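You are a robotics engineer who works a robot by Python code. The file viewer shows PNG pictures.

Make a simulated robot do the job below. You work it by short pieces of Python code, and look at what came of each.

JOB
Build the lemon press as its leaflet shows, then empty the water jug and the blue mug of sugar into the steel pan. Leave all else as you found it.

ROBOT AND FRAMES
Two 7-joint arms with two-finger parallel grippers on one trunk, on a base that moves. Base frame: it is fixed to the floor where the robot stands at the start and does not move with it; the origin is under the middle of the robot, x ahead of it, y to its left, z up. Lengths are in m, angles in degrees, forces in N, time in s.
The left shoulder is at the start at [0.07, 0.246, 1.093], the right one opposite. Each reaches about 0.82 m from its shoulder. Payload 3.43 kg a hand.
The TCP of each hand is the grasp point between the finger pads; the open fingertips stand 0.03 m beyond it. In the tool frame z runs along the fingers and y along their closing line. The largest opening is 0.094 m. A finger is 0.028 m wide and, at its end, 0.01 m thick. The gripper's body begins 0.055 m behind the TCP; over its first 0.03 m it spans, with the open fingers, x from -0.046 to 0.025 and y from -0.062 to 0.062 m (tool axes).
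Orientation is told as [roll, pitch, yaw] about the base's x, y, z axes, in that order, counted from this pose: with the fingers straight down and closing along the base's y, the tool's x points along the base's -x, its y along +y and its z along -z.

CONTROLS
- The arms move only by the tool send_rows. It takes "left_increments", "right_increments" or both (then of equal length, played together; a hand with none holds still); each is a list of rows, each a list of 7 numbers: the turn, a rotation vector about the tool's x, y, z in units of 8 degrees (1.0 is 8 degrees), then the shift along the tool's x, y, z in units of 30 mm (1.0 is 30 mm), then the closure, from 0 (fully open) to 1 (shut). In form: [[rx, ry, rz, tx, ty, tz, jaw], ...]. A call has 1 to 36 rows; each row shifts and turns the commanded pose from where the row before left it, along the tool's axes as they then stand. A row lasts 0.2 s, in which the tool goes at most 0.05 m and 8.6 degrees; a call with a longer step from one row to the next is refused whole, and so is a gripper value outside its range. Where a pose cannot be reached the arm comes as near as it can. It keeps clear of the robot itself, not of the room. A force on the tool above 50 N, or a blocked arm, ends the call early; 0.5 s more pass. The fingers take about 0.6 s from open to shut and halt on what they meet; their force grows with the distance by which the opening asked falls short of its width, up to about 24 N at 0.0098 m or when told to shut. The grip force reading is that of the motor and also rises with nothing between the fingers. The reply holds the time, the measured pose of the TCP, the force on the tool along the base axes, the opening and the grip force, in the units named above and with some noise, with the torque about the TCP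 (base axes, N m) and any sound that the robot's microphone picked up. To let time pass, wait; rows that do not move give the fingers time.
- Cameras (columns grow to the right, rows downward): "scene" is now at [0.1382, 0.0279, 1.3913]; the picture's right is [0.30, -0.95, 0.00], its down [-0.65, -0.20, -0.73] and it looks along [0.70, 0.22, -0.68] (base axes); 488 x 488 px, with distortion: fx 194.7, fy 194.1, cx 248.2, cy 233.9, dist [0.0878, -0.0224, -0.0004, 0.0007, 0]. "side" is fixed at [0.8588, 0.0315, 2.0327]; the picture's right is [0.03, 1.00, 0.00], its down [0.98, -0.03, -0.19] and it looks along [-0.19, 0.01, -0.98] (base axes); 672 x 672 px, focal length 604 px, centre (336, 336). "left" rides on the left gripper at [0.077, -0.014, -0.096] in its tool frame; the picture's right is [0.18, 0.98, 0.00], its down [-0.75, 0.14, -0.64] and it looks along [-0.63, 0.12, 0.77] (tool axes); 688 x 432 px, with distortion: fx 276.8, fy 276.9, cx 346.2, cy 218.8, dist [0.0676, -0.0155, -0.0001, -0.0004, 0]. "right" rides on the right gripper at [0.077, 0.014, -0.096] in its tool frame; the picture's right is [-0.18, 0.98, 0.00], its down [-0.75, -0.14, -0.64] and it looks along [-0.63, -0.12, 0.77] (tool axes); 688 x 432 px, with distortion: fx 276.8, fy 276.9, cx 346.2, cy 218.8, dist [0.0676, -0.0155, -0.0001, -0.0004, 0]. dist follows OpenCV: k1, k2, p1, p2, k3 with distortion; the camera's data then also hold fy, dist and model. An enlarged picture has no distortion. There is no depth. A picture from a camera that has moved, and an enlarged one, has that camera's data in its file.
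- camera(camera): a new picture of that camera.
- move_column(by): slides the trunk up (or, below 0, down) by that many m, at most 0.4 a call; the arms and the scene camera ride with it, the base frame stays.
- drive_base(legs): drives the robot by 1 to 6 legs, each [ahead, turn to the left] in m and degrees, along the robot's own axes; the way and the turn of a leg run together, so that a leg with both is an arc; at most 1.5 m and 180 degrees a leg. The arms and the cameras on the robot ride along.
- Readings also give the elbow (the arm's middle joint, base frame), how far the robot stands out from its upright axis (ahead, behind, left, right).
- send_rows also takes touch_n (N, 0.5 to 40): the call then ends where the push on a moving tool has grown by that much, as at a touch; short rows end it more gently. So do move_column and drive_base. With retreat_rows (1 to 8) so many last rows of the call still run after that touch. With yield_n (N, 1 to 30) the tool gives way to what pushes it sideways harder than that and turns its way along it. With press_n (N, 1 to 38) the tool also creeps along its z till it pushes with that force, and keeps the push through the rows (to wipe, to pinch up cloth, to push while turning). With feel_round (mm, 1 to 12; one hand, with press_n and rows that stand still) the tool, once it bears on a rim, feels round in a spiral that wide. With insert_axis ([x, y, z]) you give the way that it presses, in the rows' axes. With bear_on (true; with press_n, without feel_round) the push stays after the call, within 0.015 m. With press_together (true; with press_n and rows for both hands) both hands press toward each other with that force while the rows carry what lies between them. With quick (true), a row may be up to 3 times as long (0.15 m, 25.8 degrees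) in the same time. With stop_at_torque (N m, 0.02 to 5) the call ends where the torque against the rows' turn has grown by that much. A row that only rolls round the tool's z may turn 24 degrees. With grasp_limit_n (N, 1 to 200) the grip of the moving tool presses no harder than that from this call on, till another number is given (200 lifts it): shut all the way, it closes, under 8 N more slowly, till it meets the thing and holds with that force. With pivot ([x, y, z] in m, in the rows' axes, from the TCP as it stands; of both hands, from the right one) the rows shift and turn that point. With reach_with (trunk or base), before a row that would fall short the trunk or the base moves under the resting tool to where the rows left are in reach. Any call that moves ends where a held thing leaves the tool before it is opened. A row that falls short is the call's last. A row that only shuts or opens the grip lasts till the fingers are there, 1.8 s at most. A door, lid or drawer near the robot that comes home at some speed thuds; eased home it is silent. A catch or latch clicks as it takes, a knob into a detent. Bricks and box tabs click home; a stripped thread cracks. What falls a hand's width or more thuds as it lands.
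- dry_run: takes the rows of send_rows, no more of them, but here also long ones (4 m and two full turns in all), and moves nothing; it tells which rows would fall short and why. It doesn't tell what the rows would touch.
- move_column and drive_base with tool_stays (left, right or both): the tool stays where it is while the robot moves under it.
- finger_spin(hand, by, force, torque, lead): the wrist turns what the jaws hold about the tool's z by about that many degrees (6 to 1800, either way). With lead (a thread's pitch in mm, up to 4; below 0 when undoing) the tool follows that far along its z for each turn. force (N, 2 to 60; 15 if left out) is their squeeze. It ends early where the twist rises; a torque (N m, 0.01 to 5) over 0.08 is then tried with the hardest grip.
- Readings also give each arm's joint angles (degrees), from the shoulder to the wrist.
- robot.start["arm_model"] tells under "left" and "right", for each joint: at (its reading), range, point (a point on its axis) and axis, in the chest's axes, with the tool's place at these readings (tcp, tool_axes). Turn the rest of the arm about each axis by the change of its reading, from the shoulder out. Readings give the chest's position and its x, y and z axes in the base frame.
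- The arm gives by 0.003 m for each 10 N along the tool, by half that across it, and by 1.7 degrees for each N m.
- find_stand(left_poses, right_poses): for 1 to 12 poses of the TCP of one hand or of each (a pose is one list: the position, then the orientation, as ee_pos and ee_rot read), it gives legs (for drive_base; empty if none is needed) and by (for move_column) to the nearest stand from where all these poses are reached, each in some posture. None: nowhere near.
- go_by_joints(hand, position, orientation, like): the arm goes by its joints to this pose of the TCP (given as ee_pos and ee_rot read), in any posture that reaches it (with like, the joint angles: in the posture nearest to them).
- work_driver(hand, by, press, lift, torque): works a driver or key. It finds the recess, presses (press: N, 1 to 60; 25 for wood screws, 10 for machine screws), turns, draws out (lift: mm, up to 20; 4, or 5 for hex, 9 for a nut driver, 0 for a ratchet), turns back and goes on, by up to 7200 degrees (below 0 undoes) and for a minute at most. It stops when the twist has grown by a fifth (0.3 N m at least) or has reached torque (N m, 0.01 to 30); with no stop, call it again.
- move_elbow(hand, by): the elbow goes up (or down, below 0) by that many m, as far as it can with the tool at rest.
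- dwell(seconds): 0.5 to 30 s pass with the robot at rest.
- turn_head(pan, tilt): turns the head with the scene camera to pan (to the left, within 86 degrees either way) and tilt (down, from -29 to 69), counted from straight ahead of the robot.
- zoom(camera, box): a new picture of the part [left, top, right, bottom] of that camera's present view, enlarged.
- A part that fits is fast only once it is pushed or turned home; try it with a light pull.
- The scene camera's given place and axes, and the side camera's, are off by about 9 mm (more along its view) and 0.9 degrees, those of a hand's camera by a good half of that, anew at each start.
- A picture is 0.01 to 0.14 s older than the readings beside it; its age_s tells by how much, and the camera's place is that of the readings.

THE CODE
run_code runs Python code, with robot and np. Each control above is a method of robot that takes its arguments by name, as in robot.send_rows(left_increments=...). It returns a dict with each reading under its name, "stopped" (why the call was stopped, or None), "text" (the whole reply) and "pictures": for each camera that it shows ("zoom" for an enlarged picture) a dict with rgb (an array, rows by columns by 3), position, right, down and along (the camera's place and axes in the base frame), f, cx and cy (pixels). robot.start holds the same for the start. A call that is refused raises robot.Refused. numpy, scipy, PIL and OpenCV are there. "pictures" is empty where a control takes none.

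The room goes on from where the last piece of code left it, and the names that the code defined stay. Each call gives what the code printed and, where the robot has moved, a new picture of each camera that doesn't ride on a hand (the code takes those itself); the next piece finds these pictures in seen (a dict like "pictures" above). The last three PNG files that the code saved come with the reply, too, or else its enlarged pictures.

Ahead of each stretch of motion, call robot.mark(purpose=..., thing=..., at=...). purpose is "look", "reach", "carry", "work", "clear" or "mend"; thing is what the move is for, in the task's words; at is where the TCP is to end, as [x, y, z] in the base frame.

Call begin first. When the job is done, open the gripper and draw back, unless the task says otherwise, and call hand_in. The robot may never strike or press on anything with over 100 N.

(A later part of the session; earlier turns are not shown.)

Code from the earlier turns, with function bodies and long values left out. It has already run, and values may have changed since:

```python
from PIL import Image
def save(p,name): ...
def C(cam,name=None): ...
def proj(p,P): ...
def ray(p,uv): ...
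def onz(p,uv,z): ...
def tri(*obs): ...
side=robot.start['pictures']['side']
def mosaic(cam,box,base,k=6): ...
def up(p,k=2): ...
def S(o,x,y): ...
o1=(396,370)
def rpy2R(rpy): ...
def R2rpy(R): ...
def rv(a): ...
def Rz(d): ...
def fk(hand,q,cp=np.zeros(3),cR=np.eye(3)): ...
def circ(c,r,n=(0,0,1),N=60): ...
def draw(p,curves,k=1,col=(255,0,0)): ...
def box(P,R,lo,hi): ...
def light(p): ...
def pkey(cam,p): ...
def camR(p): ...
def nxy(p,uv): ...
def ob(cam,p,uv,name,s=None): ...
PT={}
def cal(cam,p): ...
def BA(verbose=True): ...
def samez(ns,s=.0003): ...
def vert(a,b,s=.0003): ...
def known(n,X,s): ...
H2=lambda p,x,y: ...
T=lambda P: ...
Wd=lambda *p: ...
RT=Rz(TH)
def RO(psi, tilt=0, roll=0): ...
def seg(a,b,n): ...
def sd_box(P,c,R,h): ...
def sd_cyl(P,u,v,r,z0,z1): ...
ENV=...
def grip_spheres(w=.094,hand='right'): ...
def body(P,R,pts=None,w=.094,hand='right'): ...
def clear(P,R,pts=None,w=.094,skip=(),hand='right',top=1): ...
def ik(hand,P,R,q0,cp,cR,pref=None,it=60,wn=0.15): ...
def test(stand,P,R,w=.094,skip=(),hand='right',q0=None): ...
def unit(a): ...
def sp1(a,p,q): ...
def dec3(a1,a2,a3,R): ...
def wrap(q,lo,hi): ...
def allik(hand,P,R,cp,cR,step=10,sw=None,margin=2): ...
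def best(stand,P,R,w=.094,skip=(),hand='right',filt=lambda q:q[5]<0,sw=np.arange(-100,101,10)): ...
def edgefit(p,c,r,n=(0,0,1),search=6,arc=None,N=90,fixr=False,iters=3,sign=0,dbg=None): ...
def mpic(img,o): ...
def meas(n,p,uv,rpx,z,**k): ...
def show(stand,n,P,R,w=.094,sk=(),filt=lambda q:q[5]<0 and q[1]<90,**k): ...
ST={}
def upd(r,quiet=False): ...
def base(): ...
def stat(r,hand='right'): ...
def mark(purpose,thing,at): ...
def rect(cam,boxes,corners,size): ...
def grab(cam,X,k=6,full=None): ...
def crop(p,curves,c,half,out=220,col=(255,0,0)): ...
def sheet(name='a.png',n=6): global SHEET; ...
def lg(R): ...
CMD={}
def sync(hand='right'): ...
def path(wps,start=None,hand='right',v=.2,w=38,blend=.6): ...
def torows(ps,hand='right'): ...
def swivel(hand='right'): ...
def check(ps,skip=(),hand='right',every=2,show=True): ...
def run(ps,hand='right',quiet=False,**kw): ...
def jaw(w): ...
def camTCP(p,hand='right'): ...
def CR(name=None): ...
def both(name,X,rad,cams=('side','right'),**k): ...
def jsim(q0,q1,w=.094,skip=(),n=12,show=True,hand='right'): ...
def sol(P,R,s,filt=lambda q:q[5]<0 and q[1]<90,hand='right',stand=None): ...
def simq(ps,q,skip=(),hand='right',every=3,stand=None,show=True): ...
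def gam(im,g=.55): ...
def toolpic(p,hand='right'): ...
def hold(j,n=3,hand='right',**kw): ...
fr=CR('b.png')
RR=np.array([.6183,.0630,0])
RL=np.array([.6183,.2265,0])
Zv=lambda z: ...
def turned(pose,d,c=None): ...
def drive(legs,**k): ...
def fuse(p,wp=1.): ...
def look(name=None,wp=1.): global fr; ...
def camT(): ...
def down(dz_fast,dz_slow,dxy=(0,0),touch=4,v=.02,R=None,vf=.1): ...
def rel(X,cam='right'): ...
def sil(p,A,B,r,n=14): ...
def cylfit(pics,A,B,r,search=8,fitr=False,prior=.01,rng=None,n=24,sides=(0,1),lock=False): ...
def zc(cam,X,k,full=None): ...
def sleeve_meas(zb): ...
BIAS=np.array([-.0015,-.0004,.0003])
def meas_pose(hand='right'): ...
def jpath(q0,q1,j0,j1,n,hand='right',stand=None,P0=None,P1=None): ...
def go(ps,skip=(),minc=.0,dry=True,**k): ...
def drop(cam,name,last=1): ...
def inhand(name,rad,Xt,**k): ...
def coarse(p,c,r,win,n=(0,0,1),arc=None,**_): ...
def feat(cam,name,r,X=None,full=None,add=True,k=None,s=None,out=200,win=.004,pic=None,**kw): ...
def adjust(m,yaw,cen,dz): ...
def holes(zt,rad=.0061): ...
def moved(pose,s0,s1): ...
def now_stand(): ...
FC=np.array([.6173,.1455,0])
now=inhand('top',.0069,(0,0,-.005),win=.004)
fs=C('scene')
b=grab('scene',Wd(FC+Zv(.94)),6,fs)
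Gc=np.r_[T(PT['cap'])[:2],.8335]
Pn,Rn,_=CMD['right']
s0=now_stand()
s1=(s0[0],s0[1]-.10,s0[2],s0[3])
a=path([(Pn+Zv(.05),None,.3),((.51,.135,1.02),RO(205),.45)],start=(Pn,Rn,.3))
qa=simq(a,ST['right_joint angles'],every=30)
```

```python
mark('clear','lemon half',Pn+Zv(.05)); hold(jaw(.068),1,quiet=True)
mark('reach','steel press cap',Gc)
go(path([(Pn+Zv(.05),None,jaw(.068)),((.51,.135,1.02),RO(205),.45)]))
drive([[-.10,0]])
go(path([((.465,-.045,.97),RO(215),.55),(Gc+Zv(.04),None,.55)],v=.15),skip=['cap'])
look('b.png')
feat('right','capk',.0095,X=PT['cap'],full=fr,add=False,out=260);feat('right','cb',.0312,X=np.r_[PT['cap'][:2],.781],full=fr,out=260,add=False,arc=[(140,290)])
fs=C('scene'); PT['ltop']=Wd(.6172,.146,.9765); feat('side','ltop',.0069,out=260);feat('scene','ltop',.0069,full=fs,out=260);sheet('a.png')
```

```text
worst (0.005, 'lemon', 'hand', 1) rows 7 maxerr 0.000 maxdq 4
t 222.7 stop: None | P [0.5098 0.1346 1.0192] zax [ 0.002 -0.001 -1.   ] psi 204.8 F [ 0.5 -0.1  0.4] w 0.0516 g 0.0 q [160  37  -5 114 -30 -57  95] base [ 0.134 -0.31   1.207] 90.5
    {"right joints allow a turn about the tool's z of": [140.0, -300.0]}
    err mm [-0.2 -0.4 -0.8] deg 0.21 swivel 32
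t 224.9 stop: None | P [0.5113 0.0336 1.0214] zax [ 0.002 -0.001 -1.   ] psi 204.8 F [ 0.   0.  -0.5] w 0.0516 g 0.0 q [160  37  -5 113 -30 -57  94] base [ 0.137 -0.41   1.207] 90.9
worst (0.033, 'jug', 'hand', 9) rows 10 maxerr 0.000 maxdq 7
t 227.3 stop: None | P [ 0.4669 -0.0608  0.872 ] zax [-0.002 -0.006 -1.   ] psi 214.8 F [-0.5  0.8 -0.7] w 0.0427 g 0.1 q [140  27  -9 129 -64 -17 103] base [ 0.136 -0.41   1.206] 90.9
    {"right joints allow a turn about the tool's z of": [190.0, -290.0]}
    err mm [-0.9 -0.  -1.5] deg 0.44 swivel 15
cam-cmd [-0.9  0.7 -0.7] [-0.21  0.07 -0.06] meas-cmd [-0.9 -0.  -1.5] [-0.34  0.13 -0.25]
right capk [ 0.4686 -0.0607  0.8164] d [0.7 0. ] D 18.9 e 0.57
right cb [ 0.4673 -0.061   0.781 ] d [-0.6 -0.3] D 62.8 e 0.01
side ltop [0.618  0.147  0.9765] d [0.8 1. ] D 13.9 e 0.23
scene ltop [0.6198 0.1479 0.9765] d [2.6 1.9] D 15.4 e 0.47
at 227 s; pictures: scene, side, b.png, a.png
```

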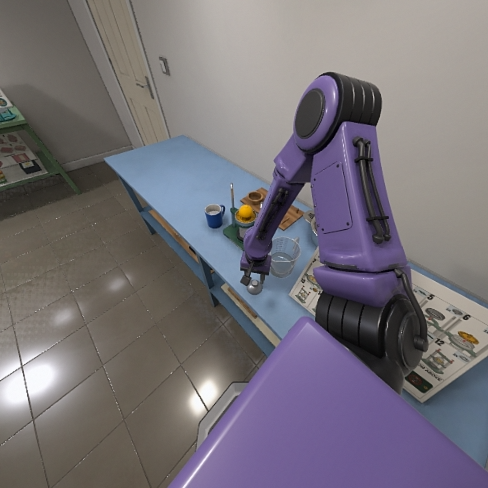

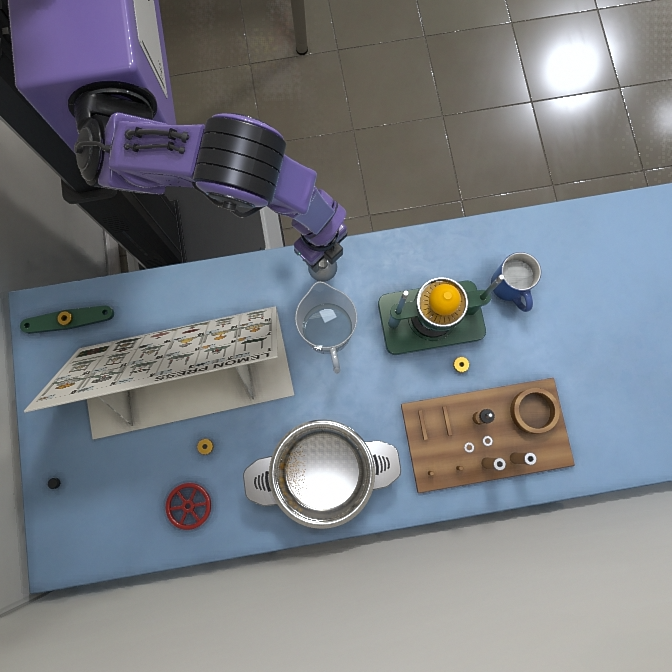

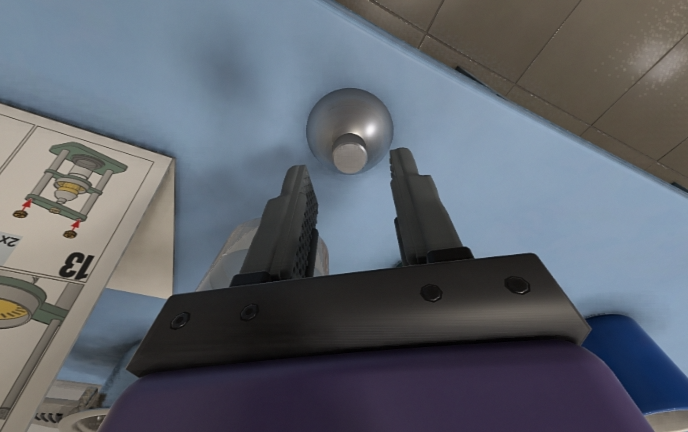

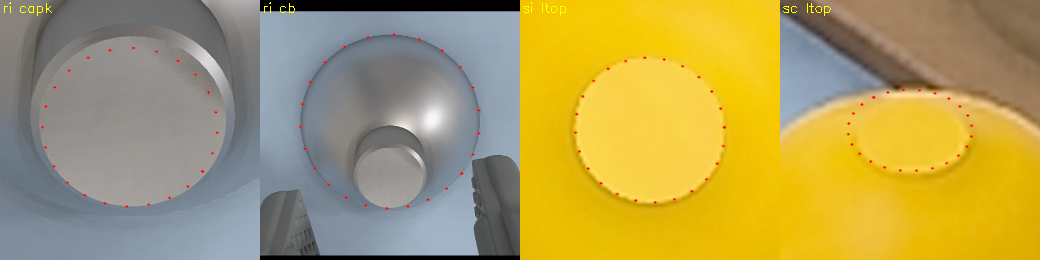

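```python
drop('scene','ltop');drop('side','ltop')
Gc=np.array([.4676,-.0611,.8355])
run(path([(Gc,RO(215),.6)],v=.07,blend=.4),quiet=True)
hold(1,1); look()
ref=inhand('cb',.0314,(0,0,.055),win=.003,arc=[(150,280)],fixr=True); print(ref)
LT=np.array([.6178,.1468,0]); mark('carry','steel press cap',LT+Zv(1.013))
Pg=CMD['right'][0]
go(path([(Pg+Zv(.03),None,1,.08),(Pg+[-.003,0,.13],None,1),((.50,.125,1.055),RO(200),1),(LT+Zv(1.055),None,1),(LT+Zv(1.043),None,1)],v=.16),skip=['cap'])
look('b.png')
now=inhand('cb',.0314,(0,0,.055),win=.003,arc=[(130,270)],fixr=True); print(now)
t,_=feat('right','rim',.0465,X=Wd(.6169,.1462,.928),full=fr,add=False,arc=[(130,260)],fixr=True,win=.003);print(camTCP(fr)[0],CMD['right'][0]); sheet('a.png')
```

```text
t 229.6 stop: None | P [ 0.4678 -0.0611  0.8331] zax [ 0.004  0.001 -1.   ] psi 215.0 F [0.8 0.1 0.1] w 0.0205 g 23.9 q [129  19 -10 125 -68  -5 106] base [ 0.136 -0.41   1.206] 90.9
    {'left_mean force': [-0.11, -0.11, 0.02], 'right_mean force': [-0.24, -0.26, 0.14], "right joints allow a turn about the tool's z of": [300.0, -290.0]}
    err mm [ 0.2  0.  -2.4] deg 0.23 swivel 5
cam-cmd [-0.7 -0.  -0.7] [-0.07 -0.24 -0.02] meas-cmd [ 0.2  0.  -2.4] [ 0.03 -0.22  0.05]
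right cb [ 0.4673 -0.0611  0.7798] d [0.1 0.1] D 62.8 e 0.27
(array([-0.0001, -0.    ,  0.055 ]), 0.0314)
worst (0.026, 'jug', 'hand', 0) rows 19 maxerr 0.000 maxdq 8
t 234.0 stop: None | P [0.6175 0.1464 1.0425] zax [-0.001 -0.002 -1.   ] psi 200.3 F [ 0.5 -0.3  0.1] w 0.0205 g 24.3 q [138  40   6  72 -16 -77  85] base [ 0.136 -0.409  1.208] 90.9
    {"right joints allow a turn about the tool's z of": [120.0, -280.0]}
    err mm [-0.3 -0.4 -0.5] deg 0.29 swivel 33
cam-cmd [ 0.9 -0.1 -0.5] [-0.09  0.08  0.25] meas-cmd [-0.3 -0.4 -0.5] [-0.13  0.06  0.25]
right cb [0.6189 0.1467 0.9875] d [0.3 0. ] D 62.8 e 0.25
(array([-0.0003, -0.0001,  0.055 ]), 0.0314)
right rim [0.6172 0.1456 0.928 ] d [ 0.3 -0.6] D 93.0 e 0.29
[0.6187 0.1467 1.0425] [0.618  0.1466 1.0427]
at 234 s; pictures: scene, side, b.png, a.png
```

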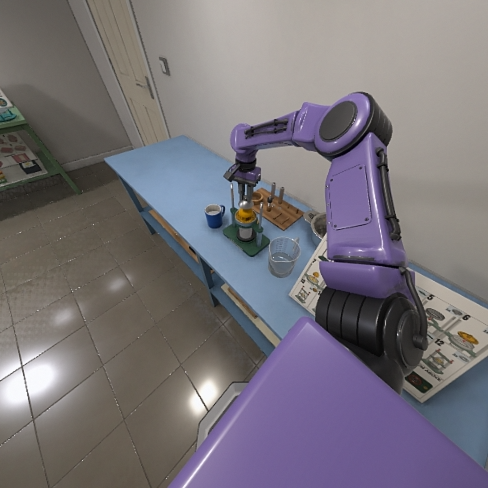

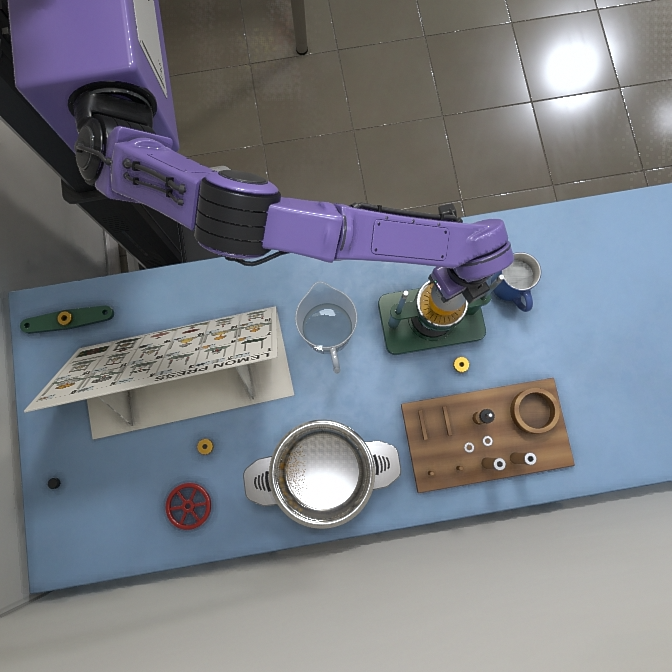

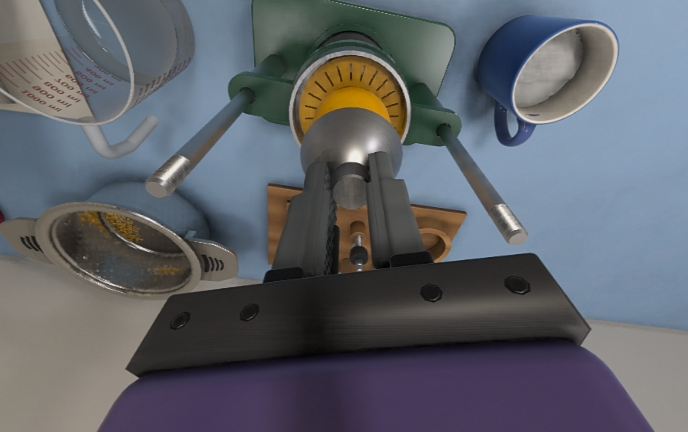

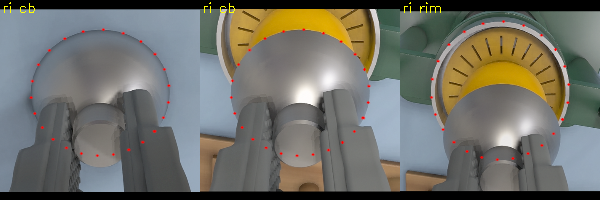

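```python
r=down(.012,.030,(-.0008,-.0004),touch=4,v=.02,vf=.05)
look('b.png')
now=inhand('cb',.0314,(0,0,.055),win=.003,arc=[(130,270)],fixr=True); print(now); SHEET=[]
fs=C('scene'); b=grab('scene',Wd(FC+Zv(.96)),6,fs); save(up(b['rgb'][144:344,144:344],3),'a.png')
```

```text
t 237.2 stop: stopped in row 8 (right hand): the force on the tool changed by as much as was asked; the commanded pose now lies on the row's line, as far along as the tool got | P [0.6161 0.1452 1.0121] zax [-0.001 -0.002 -1.   ] psi 200.3 F [-0.   0.4  1.1] w 0.0205 g 23.9 q [134  40   6  72 -17 -72  83] base [ 0.136 -0.409  1.208] 90.9
    {"right joints allow a turn about the tool's z of": [120.0, -280.0], 'stopped in row 8 (right hand)': "the force on the tool changed by as much as was asked; the commanded pose now lies on the row's line, as far along as the tool got"}
    err mm [-1.1 -1.  11.4] deg 0.10 swivel 32
    resynced
cam-cmd [ 2.4  1.7 -2.2] [-0.02 -0.08 -0.02] meas-cmd [0. 0. 0.] [0. 0. 0.]
right cb [0.6188 0.1468 0.9549] d [0.3 0. ] D 62.8 e 0.42
(array([-0.0003, -0.0001,  0.055 ]), 0.0314)
at 237 s; pictures: scene, side, b.png, a.png
```

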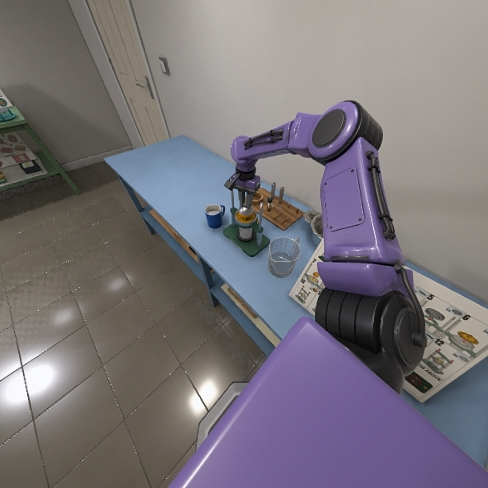

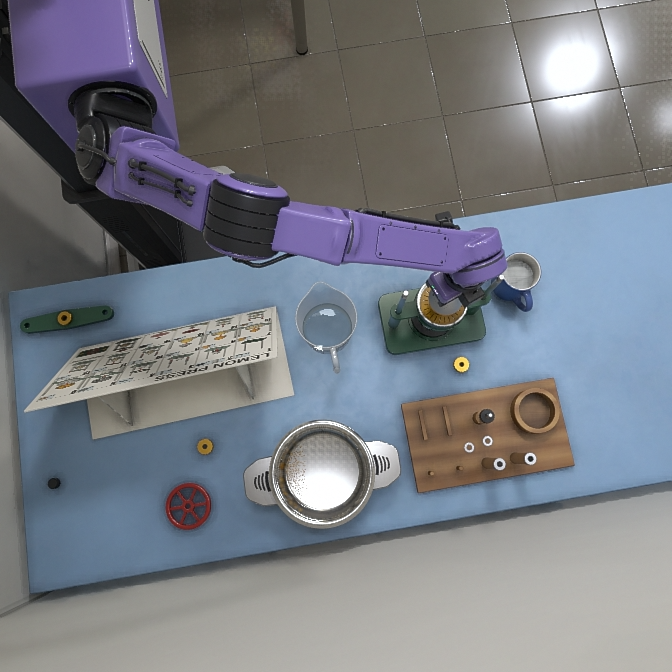

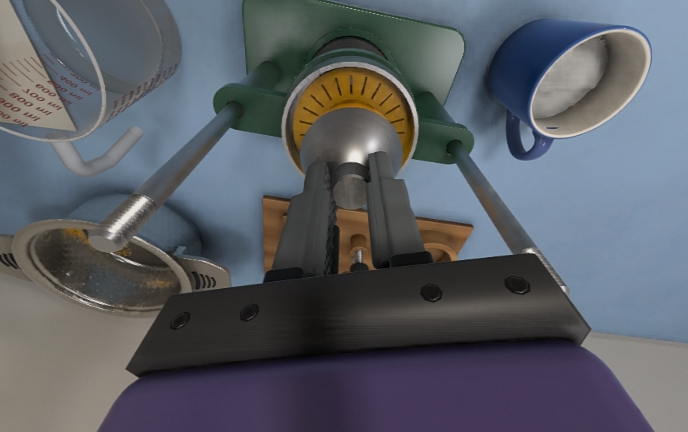

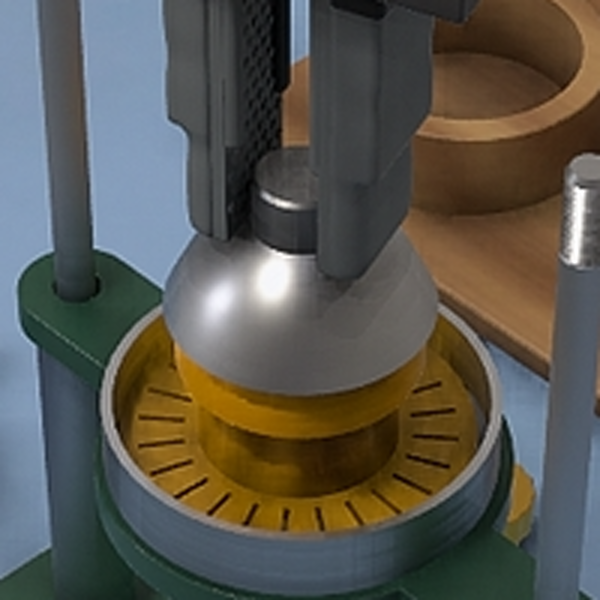

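```python
ENV['cap']=lambda P:np.minimum(sd_cyl(P,.618,.1468,.031,.955,.975),sd_cyl(P,.618,.1468,.011,.97,.994))
J2={'s3':((.9285,.196,.8875),RO(210,-15),.04,('s3',)),'s4':((.9284,.2537,.8875),RO(215,-20),.04,('s4',)),
 'Rtop':((.6175,.063,1.16),RO(230,-15),.022,()),'Rbot':((.6175,.063,1.005),RO(230,-15),.022,('rodR',)),'Ltop':((.6175,.227,1.16),RO(215,-20),.022,()),'Lbot':((.6175,.227,1.005),RO(215,-20),.022,('rodL',)),
 'w1':((.892,.167,.82),RO(180),.035,('s3','s4')),'w2':((.886,.206,.82),RO(180),.035,('s3','s4')),'wR':((.6175,.063,1.09),RO(180),.02,()),'spin':((.838,.198,.885),RO(200),.04,('spindle',)),'spT':((.6175,.145,1.14),RO(200),.03,())}
for stand in [(.135,-.16,90,1.206),(.135,-.05,65,1.206),(.135,-.02,65,1.206)]:
    print(stand)
    for n,(P,R,w,sk) in J2.items(): show(stand,n,P,R,w,sk)
Image.new('RGB',(4,4)).save('n.png')
```

```text
(0.135, -0.16, 90, 1.206)
   s3 (0.009, 's4', 'hand') 0 [121  59 -27  54  12 -43   8] ok [] []
   s4 (0.011, 's3', 'hand') 0 [111  56 -17  46  12 -41   6] ok [-100] [80]
   Rtop (0.084, 'rodR', 'hand') -90 [  96  -20 -118  140  124 -128  -36] ok [-100] [-90]
   Rbot none
   Ltop (0.083, 'rodL', 'hand') -20 [167 -14 -42 121  32 -47  16] ok [-30] [-20]
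   Lbot (0.031, 'cap', 'hand') 0 [160  13 -31 127 -30 -15  58] ok [-40] [100]
   w1 (0.0, 'rack', 'hand') 0 [ 98  63  -7  42  16 -60  43] ok [] []
   w2 (0.0, 'rack', 'hand') 0 [ 87  60   3  31  18 -67  49] ok [] []
   wR (0.017, 'rodR', 'hand') -20 [164 -11 -64 136  41 -57  25] ok [-100] [-20]
   spin (0.051, 'stand', 'hand') 0 [127  52 -31  66  14 -53  26] ok [-100] [60]
   spT (0.083, 'rodL', 'hand') -20 [164 -11 -54 122  41 -69  25] ok [-100] [-20]
(0.135, -0.05, 65, 1.206)
   s3 (0.009, 's4', 'hand') 0 [111  35 -12  56  12 -41   8] ok [] []
   s4 (0.011, 's3', 'hand') 0 [105  32  -8  49  12 -39   6] ok [-100] [100]
   Rtop none
   Rbot none
   Ltop (0.083, 'rodL', 'hand') 70 [163  63  33 122 -50 -98 105] ok [70] [100]
   Lbot (0.031, 'cap', 'hand') 0 [157   3  -7 127 -32 -15  60] ok [-20] [100]
   w1 (0.0, 'rack', 'hand') 0 [ 97  38  -4  45  16 -58  43] ok [] []
   w2 (0.0, 'rack', 'hand') 0 [ 91  34   0  36  17 -64  48] ok [] []
   wR none
   spin (0.051, 'stand', 'hand') 0 [117  29 -14  68  14 -52  26] ok [-100] [100]
   spT (0.083, 'rodL', 'hand') 100 [  78   85  125  123  -23 -141  140] ok [100] [100]
(0.135, -0.02, 65, 1.206)
   s3 (0.009, 's4', 'hand') 0 [115  37 -16  62  12 -38   3] ok [] []
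   s4 (0.011, 's3', 'hand') 0 [110  34 -11  57  13 -35   1] ok [-100] [100]
   Rtop none
   Rbot none
   Ltop (0.083, 'rodL', 'hand') 80 [ 165   73   35  127  -49 -109  110] ok [80] [100]
   Lbot (0.031, 'cap', 'hand') 0 [160   3 -10 133 -36 -12  61] ok [-20] [90]
   w1 (0.0, 'rack', 'hand') 0 [101  40  -7  52  14 -54  39] ok [] []
   w2 (0.0, 'rack', 'hand') 0 [ 97  37  -4  46  15 -58  44] ok [] []
   wR none
   spin (0.051, 'stand', 'hand') 0 [120  31 -17  74  13 -49  23] ok [-100] [100]
   spT (0.083, 'rodL', 'hand') 100 [ -43   88 -113  127  -21 -142  138] ok [100] [100]
at 237 s; pictures: none, as the robot has not moved
```

```python
Pn,Rn,_=CMD['right']; S4=np.r_[T(PT['s4'])[:2],.8875]; S3=np.r_[T(PT['s3'])[:2],.8875]
mark('clear','steel press cap',Pn+Zv(.09)); hold(jaw(.034),1,quiet=True)
run(path([(np.r_[Pn[:2],1.105],None,.55)],v=.15),quiet=True)
mark('reach','third steel sleeve',S4)
s0=now_stand(); drive([[-.04-s0[1],90-s0[2]]])
Ph=S4+[-.004,0,.09]; q1=sol(Ph,RO(190),-20); print(q1); jsim(ST['right_joint angles'],q1,w=.04,n=6)
fs=C('scene'); b=grab('scene',Wd(FC+Zv(.96)),6,fs); a=grab('side',Wd(FC+Zv(.96)),6); save(np.hstack([up(a['rgb'][186:486,186:486],1.5),up(b['rgb'][94:394,94:394],1.5)]),'a.png')
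```

```text
t 242.6 stop: None | P [0.6229 0.5049 1.1026] zax [-0.003 -0.001 -1.   ] psi 199.5 F [0.7 0.5 0.1] w 0.0418 g 0.0 q [143  38   5  70 -11 -86  87] base [ 0.133 -0.042  1.207] 89.8
[126.1338  51.9678 -51.3829  49.9307  43.657  -76.1105  25.412 ]
  0.00 [0.624 0.506 1.101] [-0. -0. -1.] (0.217, 'rodR', 'upper')
  0.17 [0.675 0.475 1.059] [-0.08 -0.04 -1.  ] (0.193, 'mug', 'hand')
  0.33 [0.726 0.439 1.024] [-0.14 -0.05 -0.99] (0.169, 'mug', 'hand')
  0.50 [0.777 0.397 0.998] [-0.16 -0.04 -0.99] (0.154, 'stand', 'hand')
  0.67 [0.828 0.352 0.981] [-0.14 -0.02 -0.99] (0.119, 's4', 'hand')
  0.83 [0.877 0.303 0.974] [-0.08 -0.   -1.  ] (0.062, 's4', 'hand')
  1.00 [0.924 0.254 0.977] [ 0. -0. -1.] (0.056, 's4', 'hand')
at 243 s; pictures: scene, side, a.png
```

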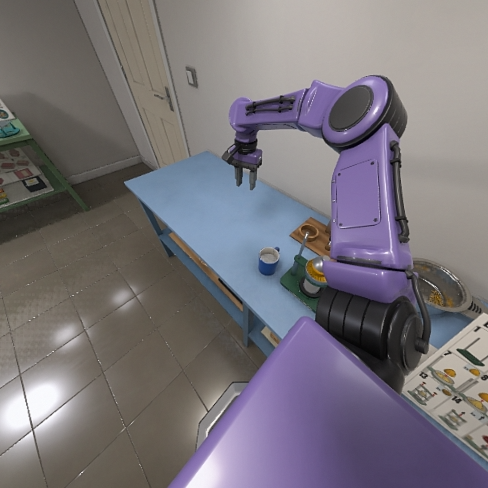

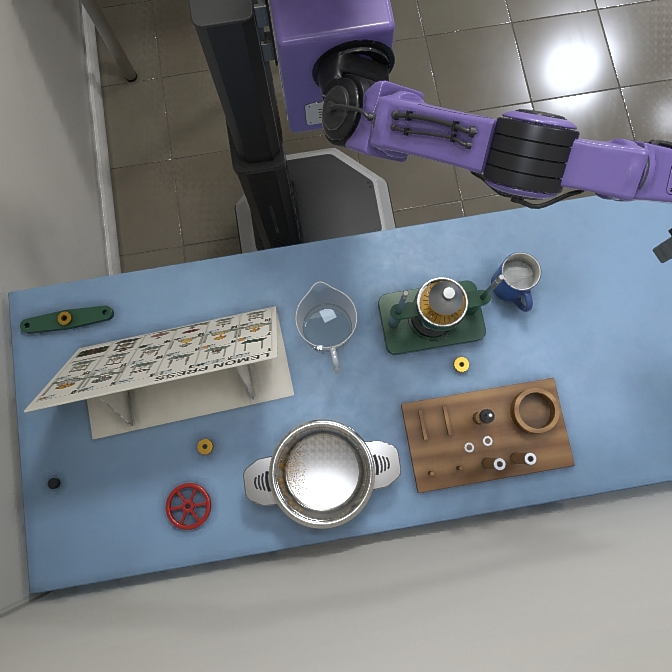

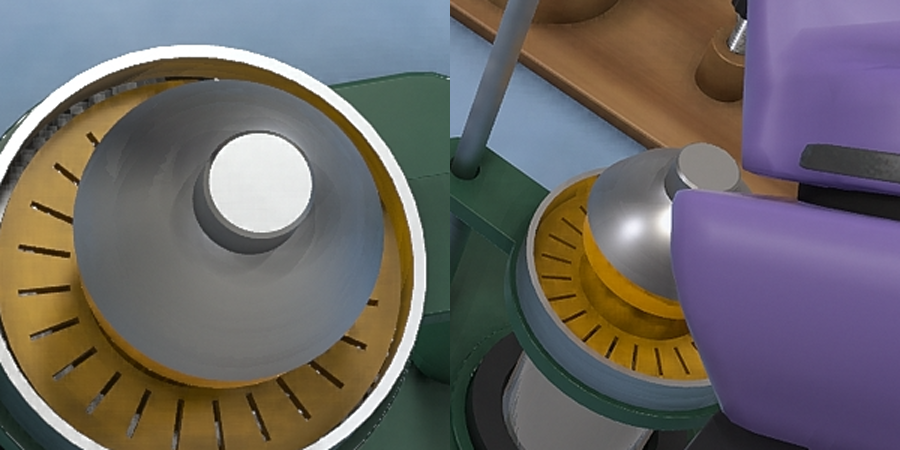

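```python
feat('side','capk',.01,X=Wd(.618,.1468,.993),add=False,win=.003);feat('side','capr',.0314,X=Wd(.618,.1468,.9575),add=False,win=.003,arc=[(130,290)],fixr=True); SHEET=[]
def gj(P,R,q,hand='right'):
    j=CMD[hand][2]; P=np.array(P,float)-(BIAS if hand=='right' else 0)
    r=upd(robot.go_by_joints(hand=hand,position=[float(x) for x in Wd(P)],orientation=[float(x) for x in R2rpy(RT@R)],like=[float(x) for x in q]),True); stat(r,hand); sync(hand); print('swivel',swivel(hand)); return r
Ph=S4+[-.002,0,.07]; q1=sol(Ph,RO(190),-20)
gj(Ph,RO(190),q1); look('b.png')
feat('right','s4',.0056,full=fr);feat('right','s3',.0056,full=fr); sheet('a.png'); print(camTCP(fr)[0],CMD['right'][0])
```

```text
side capk [0.6174 0.1468 0.993 ] d [-0.6  0. ] D 20.0 e 0.22
side capr [0.6178 0.1466 0.9575] d [-0.2 -0.2] D 62.8 e 0.24
t 244.7 stop: None | P [0.9259 0.2535 0.958 ] zax [-0.001  0.003 -1.   ] psi 190.1 F [ 0.8  0.4 -0.2] w 0.0418 g 0.0 q [124  55 -46  47  39 -74  26] base [ 0.134 -0.044  1.209] 89.8
swivel -16.308052876567377
cam-cmd [ 0.2 -0.4 -0.8] [-0.05  0.04  0.14] meas-cmd [0. 0. 0.] [0. 0. 0.]
right s4 [0.9276 0.2525 0.8899] d [-0.3 -1.5] D 11.3 e 0.04
right s3 [0.9276 0.1947 0.8898] d [-0.4 -1.4] D 11.3 e 0.02
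[0.9261 0.2532 0.9572] [0.926  0.2534 0.9577]
at 245 s; pictures: scene, side, b.png, a.png
```

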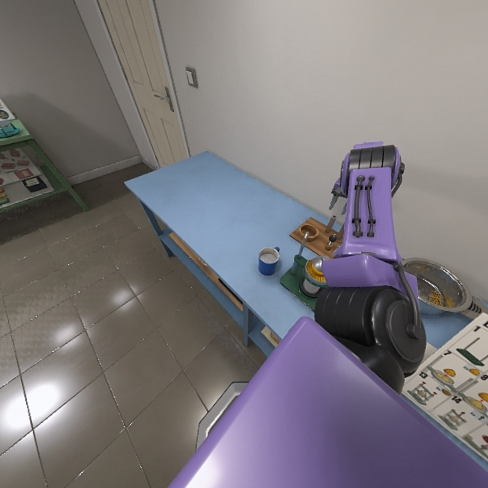

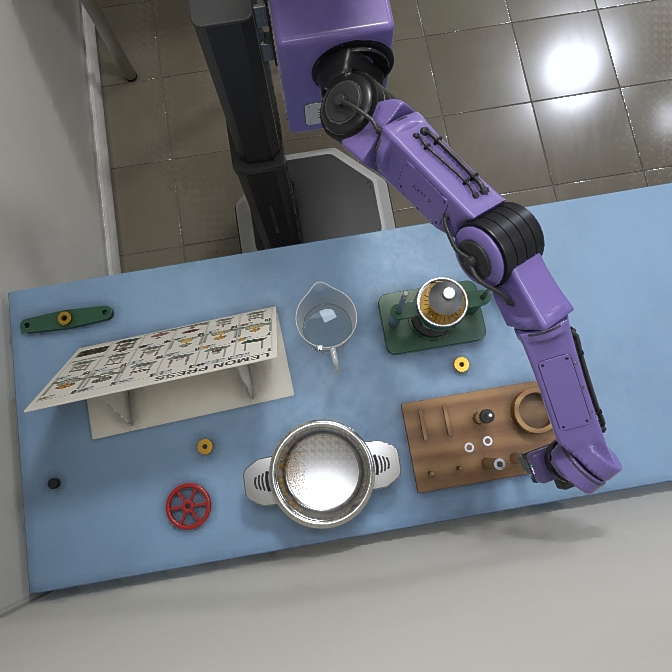

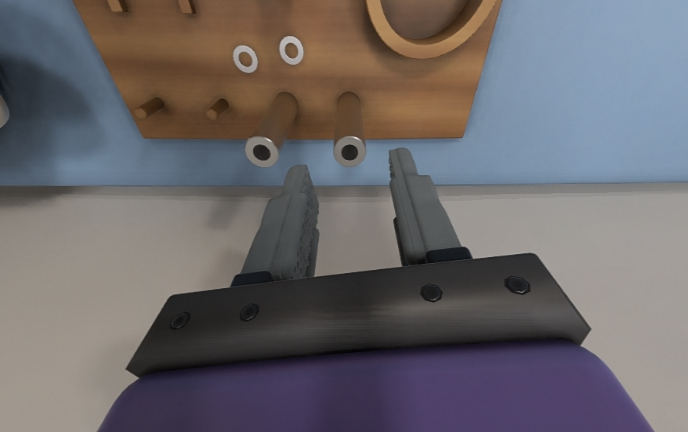

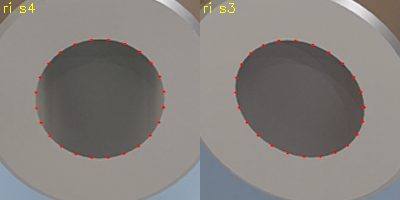

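```python
PT['w2']=Wd(.8861,.2062,.7918); feat('right','w1',.00525,full=fr);feat('right','w2',.00525,full=fr)
ob('side',side,S(o1,550,426)[1],'w2'); samez(['w1','w2']); SHEET=[]
def topgrasp(G,psi):
    run(path([(G,RO(psi),.58)],v=.08,blend=.4),quiet=True); hold(1,1); look()
    return inhand('bore',.0056,(0,0,G[2]-.89),win=.004)[0]
G=np.array([.9277,.2527,.887]); ref=topgrasp(G,190); print(ref)
mark('carry','third steel sleeve',RL+Zv(1.005)); del ENV['s4']
Pg=CMD['right'][0]
go(path([(Pg+Zv(.04),None,1,.07),(Pg+[-.005,0,.10],None,1),((.80,.36,1.15),None,1)],v=.17))
drive([[-.16,0]])
RLt,RRt=T(PT['rodLt']),T(PT['rodRt'])
go(path([((.70,.22,1.17),None,1),(np.r_[RLt[:2],1.165],None,1)],v=.15)); look('b.png')
print(inhand('bore',.0056,ref,win=.004)); sheet('a.png')
```

```text
right w1 [0.8923 0.1661 0.791 ] d [-0.1 -1.6] D 10.9 e 0.24
right w2 [0.8858 0.2054 0.7918] d [-0.3 -0.8] D 10.9 e 0.20
t 247.2 stop: None | P [0.9276 0.2537 0.8868] zax [ 0.002  0.    -1.   ] psi 190.2 F [-0.2 -0.2 -0.2] w 0.0216 g 23.8 q [105  60 -30  39  39 -71  26] base [ 0.134 -0.044  1.209] 89.8
    {'left_mean force': [-0.03, 0.3, 0.04], 'right_mean force': [0.04, 0.09, -0.08], "right joints allow a turn about the tool's z of": [150.0, -210.0]}
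    err mm [-0.1  1.  -0.2] deg 0.18 swivel -17
cam-cmd [1.1 0.4 0.9] [-0.01  0.03  0.13] meas-cmd [-0.1  1.  -0.2] [ 0.02 -0.1   0.15]
right bore [0.9281 0.253  0.8909] d [-0.7 -0.1] D 11.3 e 0.23
[ 0.0007  0.     -0.003 ]
worst (0.031, 's3', 'hand', 0) rows 15 maxerr 0.000 maxdq 6
t 250.6 stop: None | P [0.7997 0.3606 1.1488] zax [-0.004 -0.006 -1.   ] psi 190.1 F [-0.4 -0.2  0.2] w 0.0216 g 24.2 q [144  24 -53  66  43 -89  46] base [ 0.134 -0.044  1.209] 89.8
    {"right joints allow a turn about the tool's z of": [130.0, -250.0]}
    err mm [-0.3  0.6 -1.2] deg 0.44 swivel -17
t 253.0 stop: None | P [0.7995 0.2005 1.1486] zax [-0.005 -0.004 -1.   ] psi 190.0 F [-0.4 -0.  -0.5] w 0.0216 g 23.8 q [144  24 -53  66  43 -89  46] base [ 0.134 -0.204  1.209] 89.7
worst (0.089, 'rodL', 'hand', 9) rows 10 maxerr 0.000 maxdq 4
t 255.6 stop: None | P [0.6171 0.2264 1.1659] zax [-0.005 -0.004 -1.   ] psi 190.0 F [ 0.5  1.5 -1. ] w 0.0216 g 24.1 q [153  -4 -45  97  46 -80  53] base [ 0.134 -0.204  1.209] 89.7
    {"right joints allow a turn about the tool's z of": [130.0, -250.0]}
    err mm [-0.4 -0.7  0.9] deg 0.00 swivel -22
cam-cmd [-1.  -0.1 -1.1] [ 0.01 -0.04  0.12] meas-cmd [-0.4 -0.7  0.9] [-0.  0.  0.]
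right bore [0.6158 0.227  1.1669] d [-0.  0.] D 11.3 e 0.22
(array([ 0.0007,  0.0001, -0.003 ]), np.float64(0.005627601021495601))
at 256 s; pictures: scene, side, b.png, a.png
```

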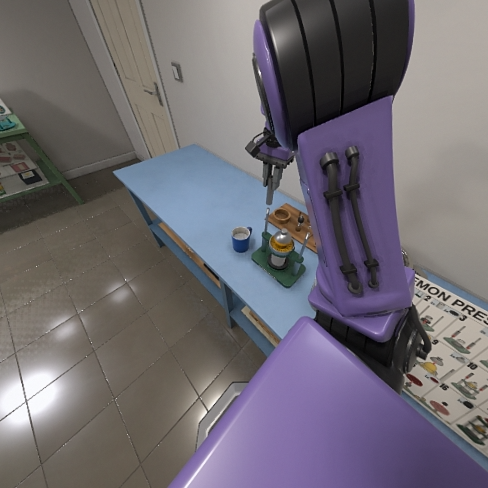

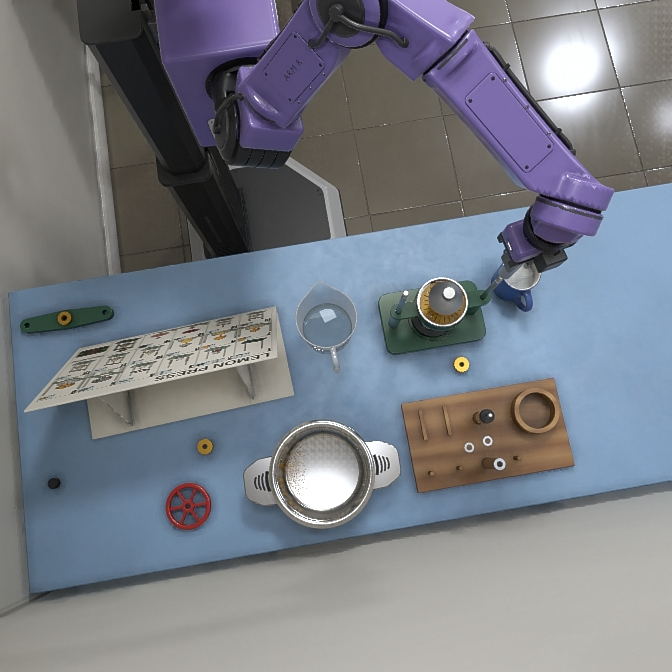

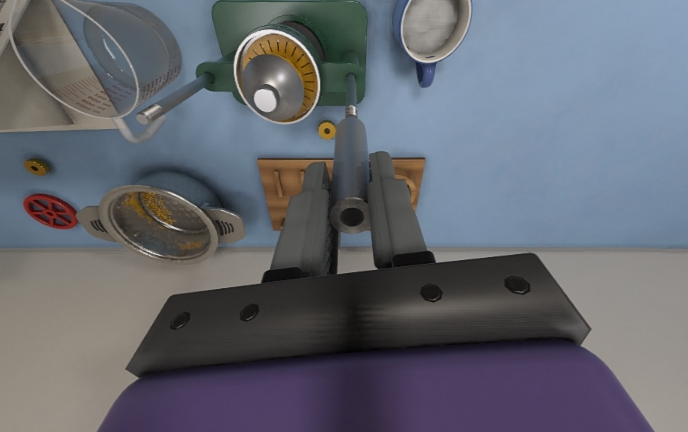

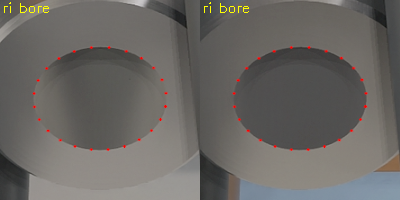

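```python
def align(rod,Xb,Xt,r,cams=('right','scene','side'),rrod=.005,zr=(.024,.07),span=(.004,.055),dbg=True):
    "lateral offsets of a held cylinder (bottom Xb, top Xt; table frame) from a rod tip, per camera"
    A=[];b=[];bt=[]
    for cam in cams:
        full=fr if cam=='right' else side if cam=='side' else C(cam)
        ax=unit(Xt-Xb); p=zc(cam,Wd((Xb+rod)/2+Zv(.005)),6 if cam!='right' else 4,full)
        d=T(p['position'])-rod; n=unit([-d[1],d[0],0])
        o1_=cylfit([p],Wd(rod-Zv(zr[0])),Wd(rod-Zv(zr[1])),rrod,search=9,lock=True,prior=.002)
        o2_=cylfit([p],Wd(Xb+ax*span[0]),Wd(Xb+ax*span[1]),r,search=9,prior=.002)
        a_,b_=T(o2_[0]),T(o2_[1]); sl=(b_-a_)/(span[1]-span[0]); bot=a_-sl*span[0]
        off=(T(o1_[0])-bot)@n; A.append(n[:2]); b.append(off); bt.append(sl@n)
        print(cam,'n',n[:2].round(2),'rod-part %.2f'%(off*1000),'tilt %.2f'%np.degrees(sl@n),'rod shift %.2f'%((T(o1_[0])-rod)@n*1000),np.round([o1_[3],o2_[3]],2),o1_[4],o2_[4])
        if dbg:
            cs=sil(p,o1_[0],o1_[1],rrod,6)+sil(p,o2_[0],o2_[1],o2_[2],6); c=Wd((Xb+rod)/2); SHEET.append(gam(crop(p,cs,c,np.ptp(proj(p,np.vstack(cs)),axis=0).max()*.58,300),.75))
    A=np.array(A); m=np.linalg.lstsq(A,b,rcond=None)[0]; t=np.linalg.lstsq(A,bt,rcond=None)[0]; print('shift',(m*1000).round(2),'res',((A@m-b)*1000).round(2),'tilt',np.degrees(t).round(2)); return m,t
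P,R,_=CMD['right']; Xt=P+R@ref; Xb=Xt+R[:,2]*.1
m,t=align(RLt,Xb,Xt,.01091); sheet('a.png'); print(Xb,RLt)
```

```text
right n [ 0.01 -1.  ] rod-part -0.43 tilt -0.24 rod shift -0.05 [0.22 0.22] 52 49
scene n [ 0.6 -0.8] rod-part -0.37 tilt -0.19 rod shift 0.60 [0.24 0.21] 51 52
side n [0.8 0.6] rod-part 0.40 tilt 0.30 rod shift 0.08 [0.02 0.04] 49 40
shift [0.1  0.49] res [-0.05  0.04 -0.03] tilt [0.13 0.29]
[0.6159 0.2263 1.0679] [0.6174 0.2271 1.0462]
at 256 s; pictures: a.png
```

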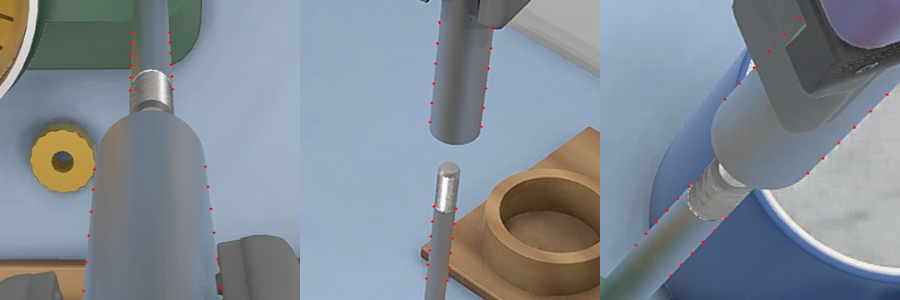

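```python
def corr(m,t,Xb,dz):
    P,R,j=CMD['right']; Q=rv([t[1],-t[0],0]); return (Xb+Q@(P-Xb)+np.r_[m,dz],Q@R,j)
def sleeve_on(rod,m,t,Xb):
    dz=rod[2]+.004-Xb[2]
    run(path([corr(m,t,Xb,dz)],v=.04,blend=.3),quiet=True); look()
    P,R,_=CMD['right']; Xt=P+R@ref; Xb=Xt-Zv(.1)
    m,t=align(rod,Xb,Xt,.01091,dbg=False)
    if np.linalg.norm(m)>.0016: print('too far off'); return
    p1=corr(m*.7,t*0,Xb,-.001)
    r=run([p1,p1]+path([(p1[0]-Zv(.02),None,1)],start=p1,v=.016,blend=0),touch_n=7)
    if r['stopped']: return
    r=run(path([(np.r_[p1[0][:2],1.014],None,1)],v=.07,blend=.4))
    if np.linalg.norm(r['right_force'])<7: r=down(0,.016,touch=5)
sleeve_on(RLt,m,t,Xb); look('b.png');
```

```text
cam-cmd [ 0.8 -0.5  1.5] [-0.11 -0.26  0.05] meas-cmd [0.7 0.3 0.3] [-0.21 -0.35 -0.04]
right n [ 0.02 -1.  ] rod-part 0.33 tilt 0.01 rod shift 1.04 [0.24 0.21] 53 48
scene n [ 0.6 -0.8] rod-part -0.22 tilt -0.01 rod shift 0.49 [0.24 0.24] 52 52
side n [0.8 0.6] rod-part -0.69 tilt -0.03 rod shift 0.08 [0.02 0.03] 48 40
shift [-0.68 -0.29] res [-0.05  0.04 -0.03] tilt [-0.03 -0.01]
t 259.2 stop: None | P [0.6157 0.2261 1.1263] zax [ 0.004 -0.003 -1.   ] psi 189.9 F [-0.1 -0.6 -0.1] w 0.0216 g 23.7 q [151  -3 -44 100  45 -72  49] base [ 0.134 -0.204  1.209] 89.7
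    {"right joints allow a turn about the tool's z of": [130.0, -250.0]}
    err mm [-1.2 -0.5 -0.5] deg 0.18 swivel -23
t 261.9 stop: None | P [0.6161 0.2265 1.0141] zax [ 0.004 -0.001 -1.   ] psi 189.9 F [ 0.8  0.1 -1.2] w 0.0216 g 24.0 q [140   2 -39 104  46 -54  38] base [ 0.134 -0.204  1.209] 89.7
    {"right joints allow a turn about the tool's z of": [140.0, -280.0]}
    err mm [-0.8 -0.   0.1] deg 0.14 swivel -22
t 263.2 stop: stopped in row 4 (right hand): the force on the tool changed by as much as was asked; the commanded pose now lies on the row's line, as far along as the tool got | P [0.6166 0.2276 1.0067] zax [ 0.004 -0.003 -1.   ] psi 189.9 F [ 0.4 -1.1  0.1] w 0.0216 g 24.1 q [139   3 -38 104  46 -53  38] base [ 0.134 -0.204  1.209] 89.7
    {"right joints allow a turn about the tool's z of": [140.0, -280.0], 'stopped in row 4 (right hand)': "the force on the tool changed by as much as was asked; the commanded pose now lies on the row's line, as far along as the tool got"}
    err mm [-0.3  1.   8.7] deg 0.18 swivel -22
    resynced
cam-cmd [ 1.1  0.1 -1.1] [0.04 0.1  0.14] meas-cmd [0. 0. 0.] [0. 0. 0.]
at 263 s; pictures: scene, side, b.png
```

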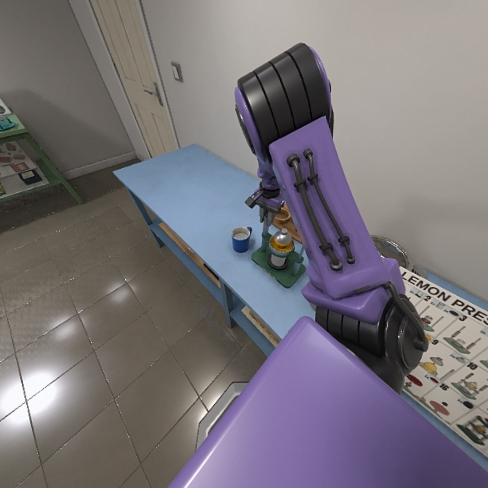

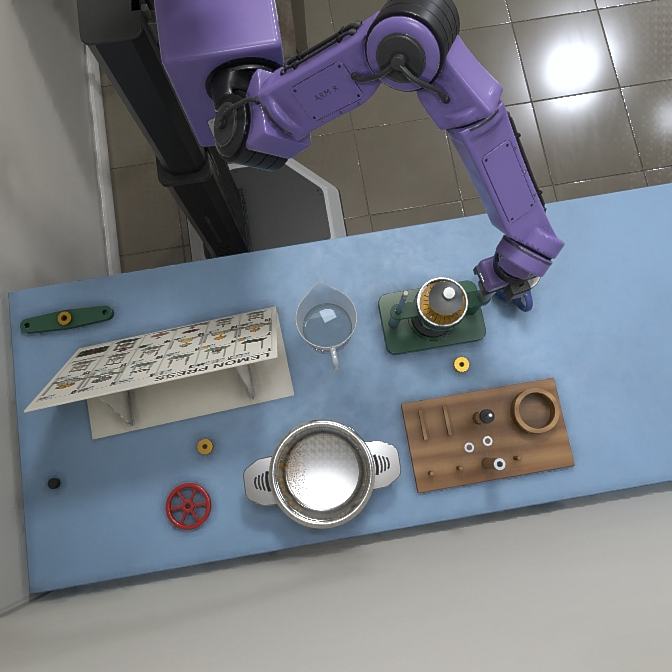

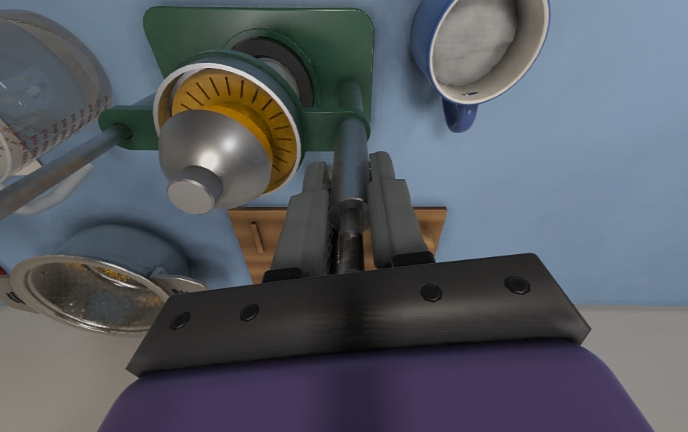

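```python
ENV['slL']=lambda P:sd_cyl(P,.6174,.227,.011,.8,1.009)
Pn,Rn,_=CMD['right']
mark('clear','third steel sleeve',(Pn[0],Pn[1],1.1)); hold(.58,1,quiet=True)
run(path([(np.r_[Pn[:2],1.10],None,.58),((.72,.17,1.10),None,.58)],v=.17),quiet=True)
mark('reach','fourth steel sleeve',S3)
drive([[.115,0]])
go(path([((.91,.2,1.02),RO(190),.56),(S3+[-.002,0,.06],None,.56)],v=.18),skip=['s3']); look()
c,_=feat('right','s3',.0056,full=fr); G=T(c)-camTCP(fr)[0]+CMD['right'][0]; G[2]=.887; print(G)
ref=topgrasp(G,190); print(ref)
mark('carry','fourth steel sleeve',RR+Zv(1.005)); del ENV['s3']
Pg=CMD['right'][0]
go(path([(Pg+Zv(.04),None,1,.07),(Pg+[-.005,0,.10],None,1),((.78,.285,1.15),None,1)],v=.17))
drive([[-.31-now_stand()[1],0]])
go(path([((.69,.063,1.165),None,1),(np.r_[RRt[:2],1.16],None,1)],v=.15)); look('b.png')
P,R,_=CMD['right']; Xt=P+R@ref; Xb=Xt+R[:,2]*.1; SHEET=[]
m,t=align(RRt,Xb,Xt,.01091); sheet('a.png')
```

```text
t 267.7 stop: None | P [0.7211 0.28   1.1016] zax [ 0.005  0.003 -1.   ] psi 190.1 F [ 0.2 -0.   0.4] w 0.0395 g 0.0 q [149  11 -53  96  40 -69  36] base [ 0.135 -0.093  1.209] 90.0
worst (0.067, 'spindle', 'hand', 11) rows 12 maxerr 0.000 maxdq 7
t 270.5 stop: None | P [0.9253 0.1999 0.9468] zax [-0.001 -0.005 -1.   ] psi 190.1 F [ 0.2 -0.  -0.9] w 0.0407 g 0.1 q [124  57 -44  48  35 -72  26] base [ 0.134 -0.089  1.209] 90.0
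    {"right joints allow a turn about the tool's z of": [150.0, -220.0]}
    err mm [-0.7  3.8 -0.7] deg 0.32 swivel -14
cam-cmd [ 0.2  4.  -0.9] [-0.37  0.12  0.17] meas-cmd [-0.7  3.8 -0.7] [-0.31  0.05  0.05]
right s3 [0.9279 0.1957 0.8898] d [-0.1 -0.3] D 11.3 e 0.03
[0.9275 0.1944 0.887 ]
t 273.1 stop: None | P [0.9277 0.1953 0.8846] zax [-0.003 -0.001 -1.   ] psi 189.9 F [-0.7  0.2 -0.2] w 0.0216 g 23.9 q [109  62 -31  42  35 -69  25] base [ 0.134 -0.089  1.209] 90.0
    {'left_mean force': [-0.35, 0.04, 0.03], 'right_mean force': [-0.11, -0.22, 0.21], "right joints allow a turn about the tool's z of": [150.0, -220.0]}
    err mm [ 0.1  0.9 -2.4] deg 0.21 swivel -14
cam-cmd [-0.9  0.7 -2.7] [-0.06  0.15  0.04] meas-cmd [ 0.1  0.9 -2.4] [-0.03  0.2  -0.05]
right bore [0.9275 0.195  0.8873] d [ 0.8 -0. ] D 11.5 e 0.02
[-0.0008 -0.0002 -0.003 ]
worst (0.057, 'spindle', 'hand', 0) rows 15 maxerr 0.000 maxdq 6
t 276.5 stop: None | P [0.7793 0.2843 1.1516] zax [-0.002 -0.    -1.   ] psi 189.9 F [ 0.4 -0.5 -0.8] w 0.0216 g 24.7 q [150  19 -56  79  40 -82  41] base [ 0.135 -0.09   1.21 ] 90.0
    {"right joints allow a turn about the tool's z of": [140.0, -230.0]}
    err mm [-0.7 -0.7  1.6] deg 0.05 swivel -15
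t 278.6 stop: None | P [0.7791 0.0616 1.1505] zax [-0.004  0.001 -1.   ] psi 190.0 F [-0.4  0.1 -0.3] w 0.0216 g 23.9 q [150  19 -56  79  40 -82  41] base [ 0.133 -0.312  1.211] 89.8
worst (0.084, 'rodR', 'hand', 8) rows 9 maxerr 0.000 maxdq 5
t 280.9 stop: None | P [0.6173 0.064  1.1594] zax [-0.002 -0.    -1.   ] psi 190.1 F [-0.2  1.5 -2.3] w 0.0216 g 24.0 q [160  -7 -48 108  43 -76  46] base [ 0.133 -0.311  1.202] 89.8
    {"right joints allow a turn about the tool's z of": [130.0, -230.0]}
    err mm [-0.2  0.8 -0.6] deg 0.14 swivel -20
cam-cmd [-0.8  1.9  0.3] [-0.01 -0.11  0.08] meas-cmd [-0.2  0.8 -0.6] [-0.08 -0.12  0.  ]
right n [-0.01 -1.  ] rod-part 2.53 tilt 0.12 rod shift 0.43 [0.25 0.22] 52 50
scene n [ 0.52 -0.85] rod-part 2.21 tilt 0.13 rod shift 0.44 [0.24 0.22] 52 52
side n [0.54 0.84] rod-part -1.72 tilt 0.54 rod shift 0.13 [0.25 0.28] 48 28
shift [ 0.44 -2.41] res [-0.12  0.07 -0.07] tilt [0.63 0.08]
at 281 s; pictures: scene, side, b.png, a.png
```

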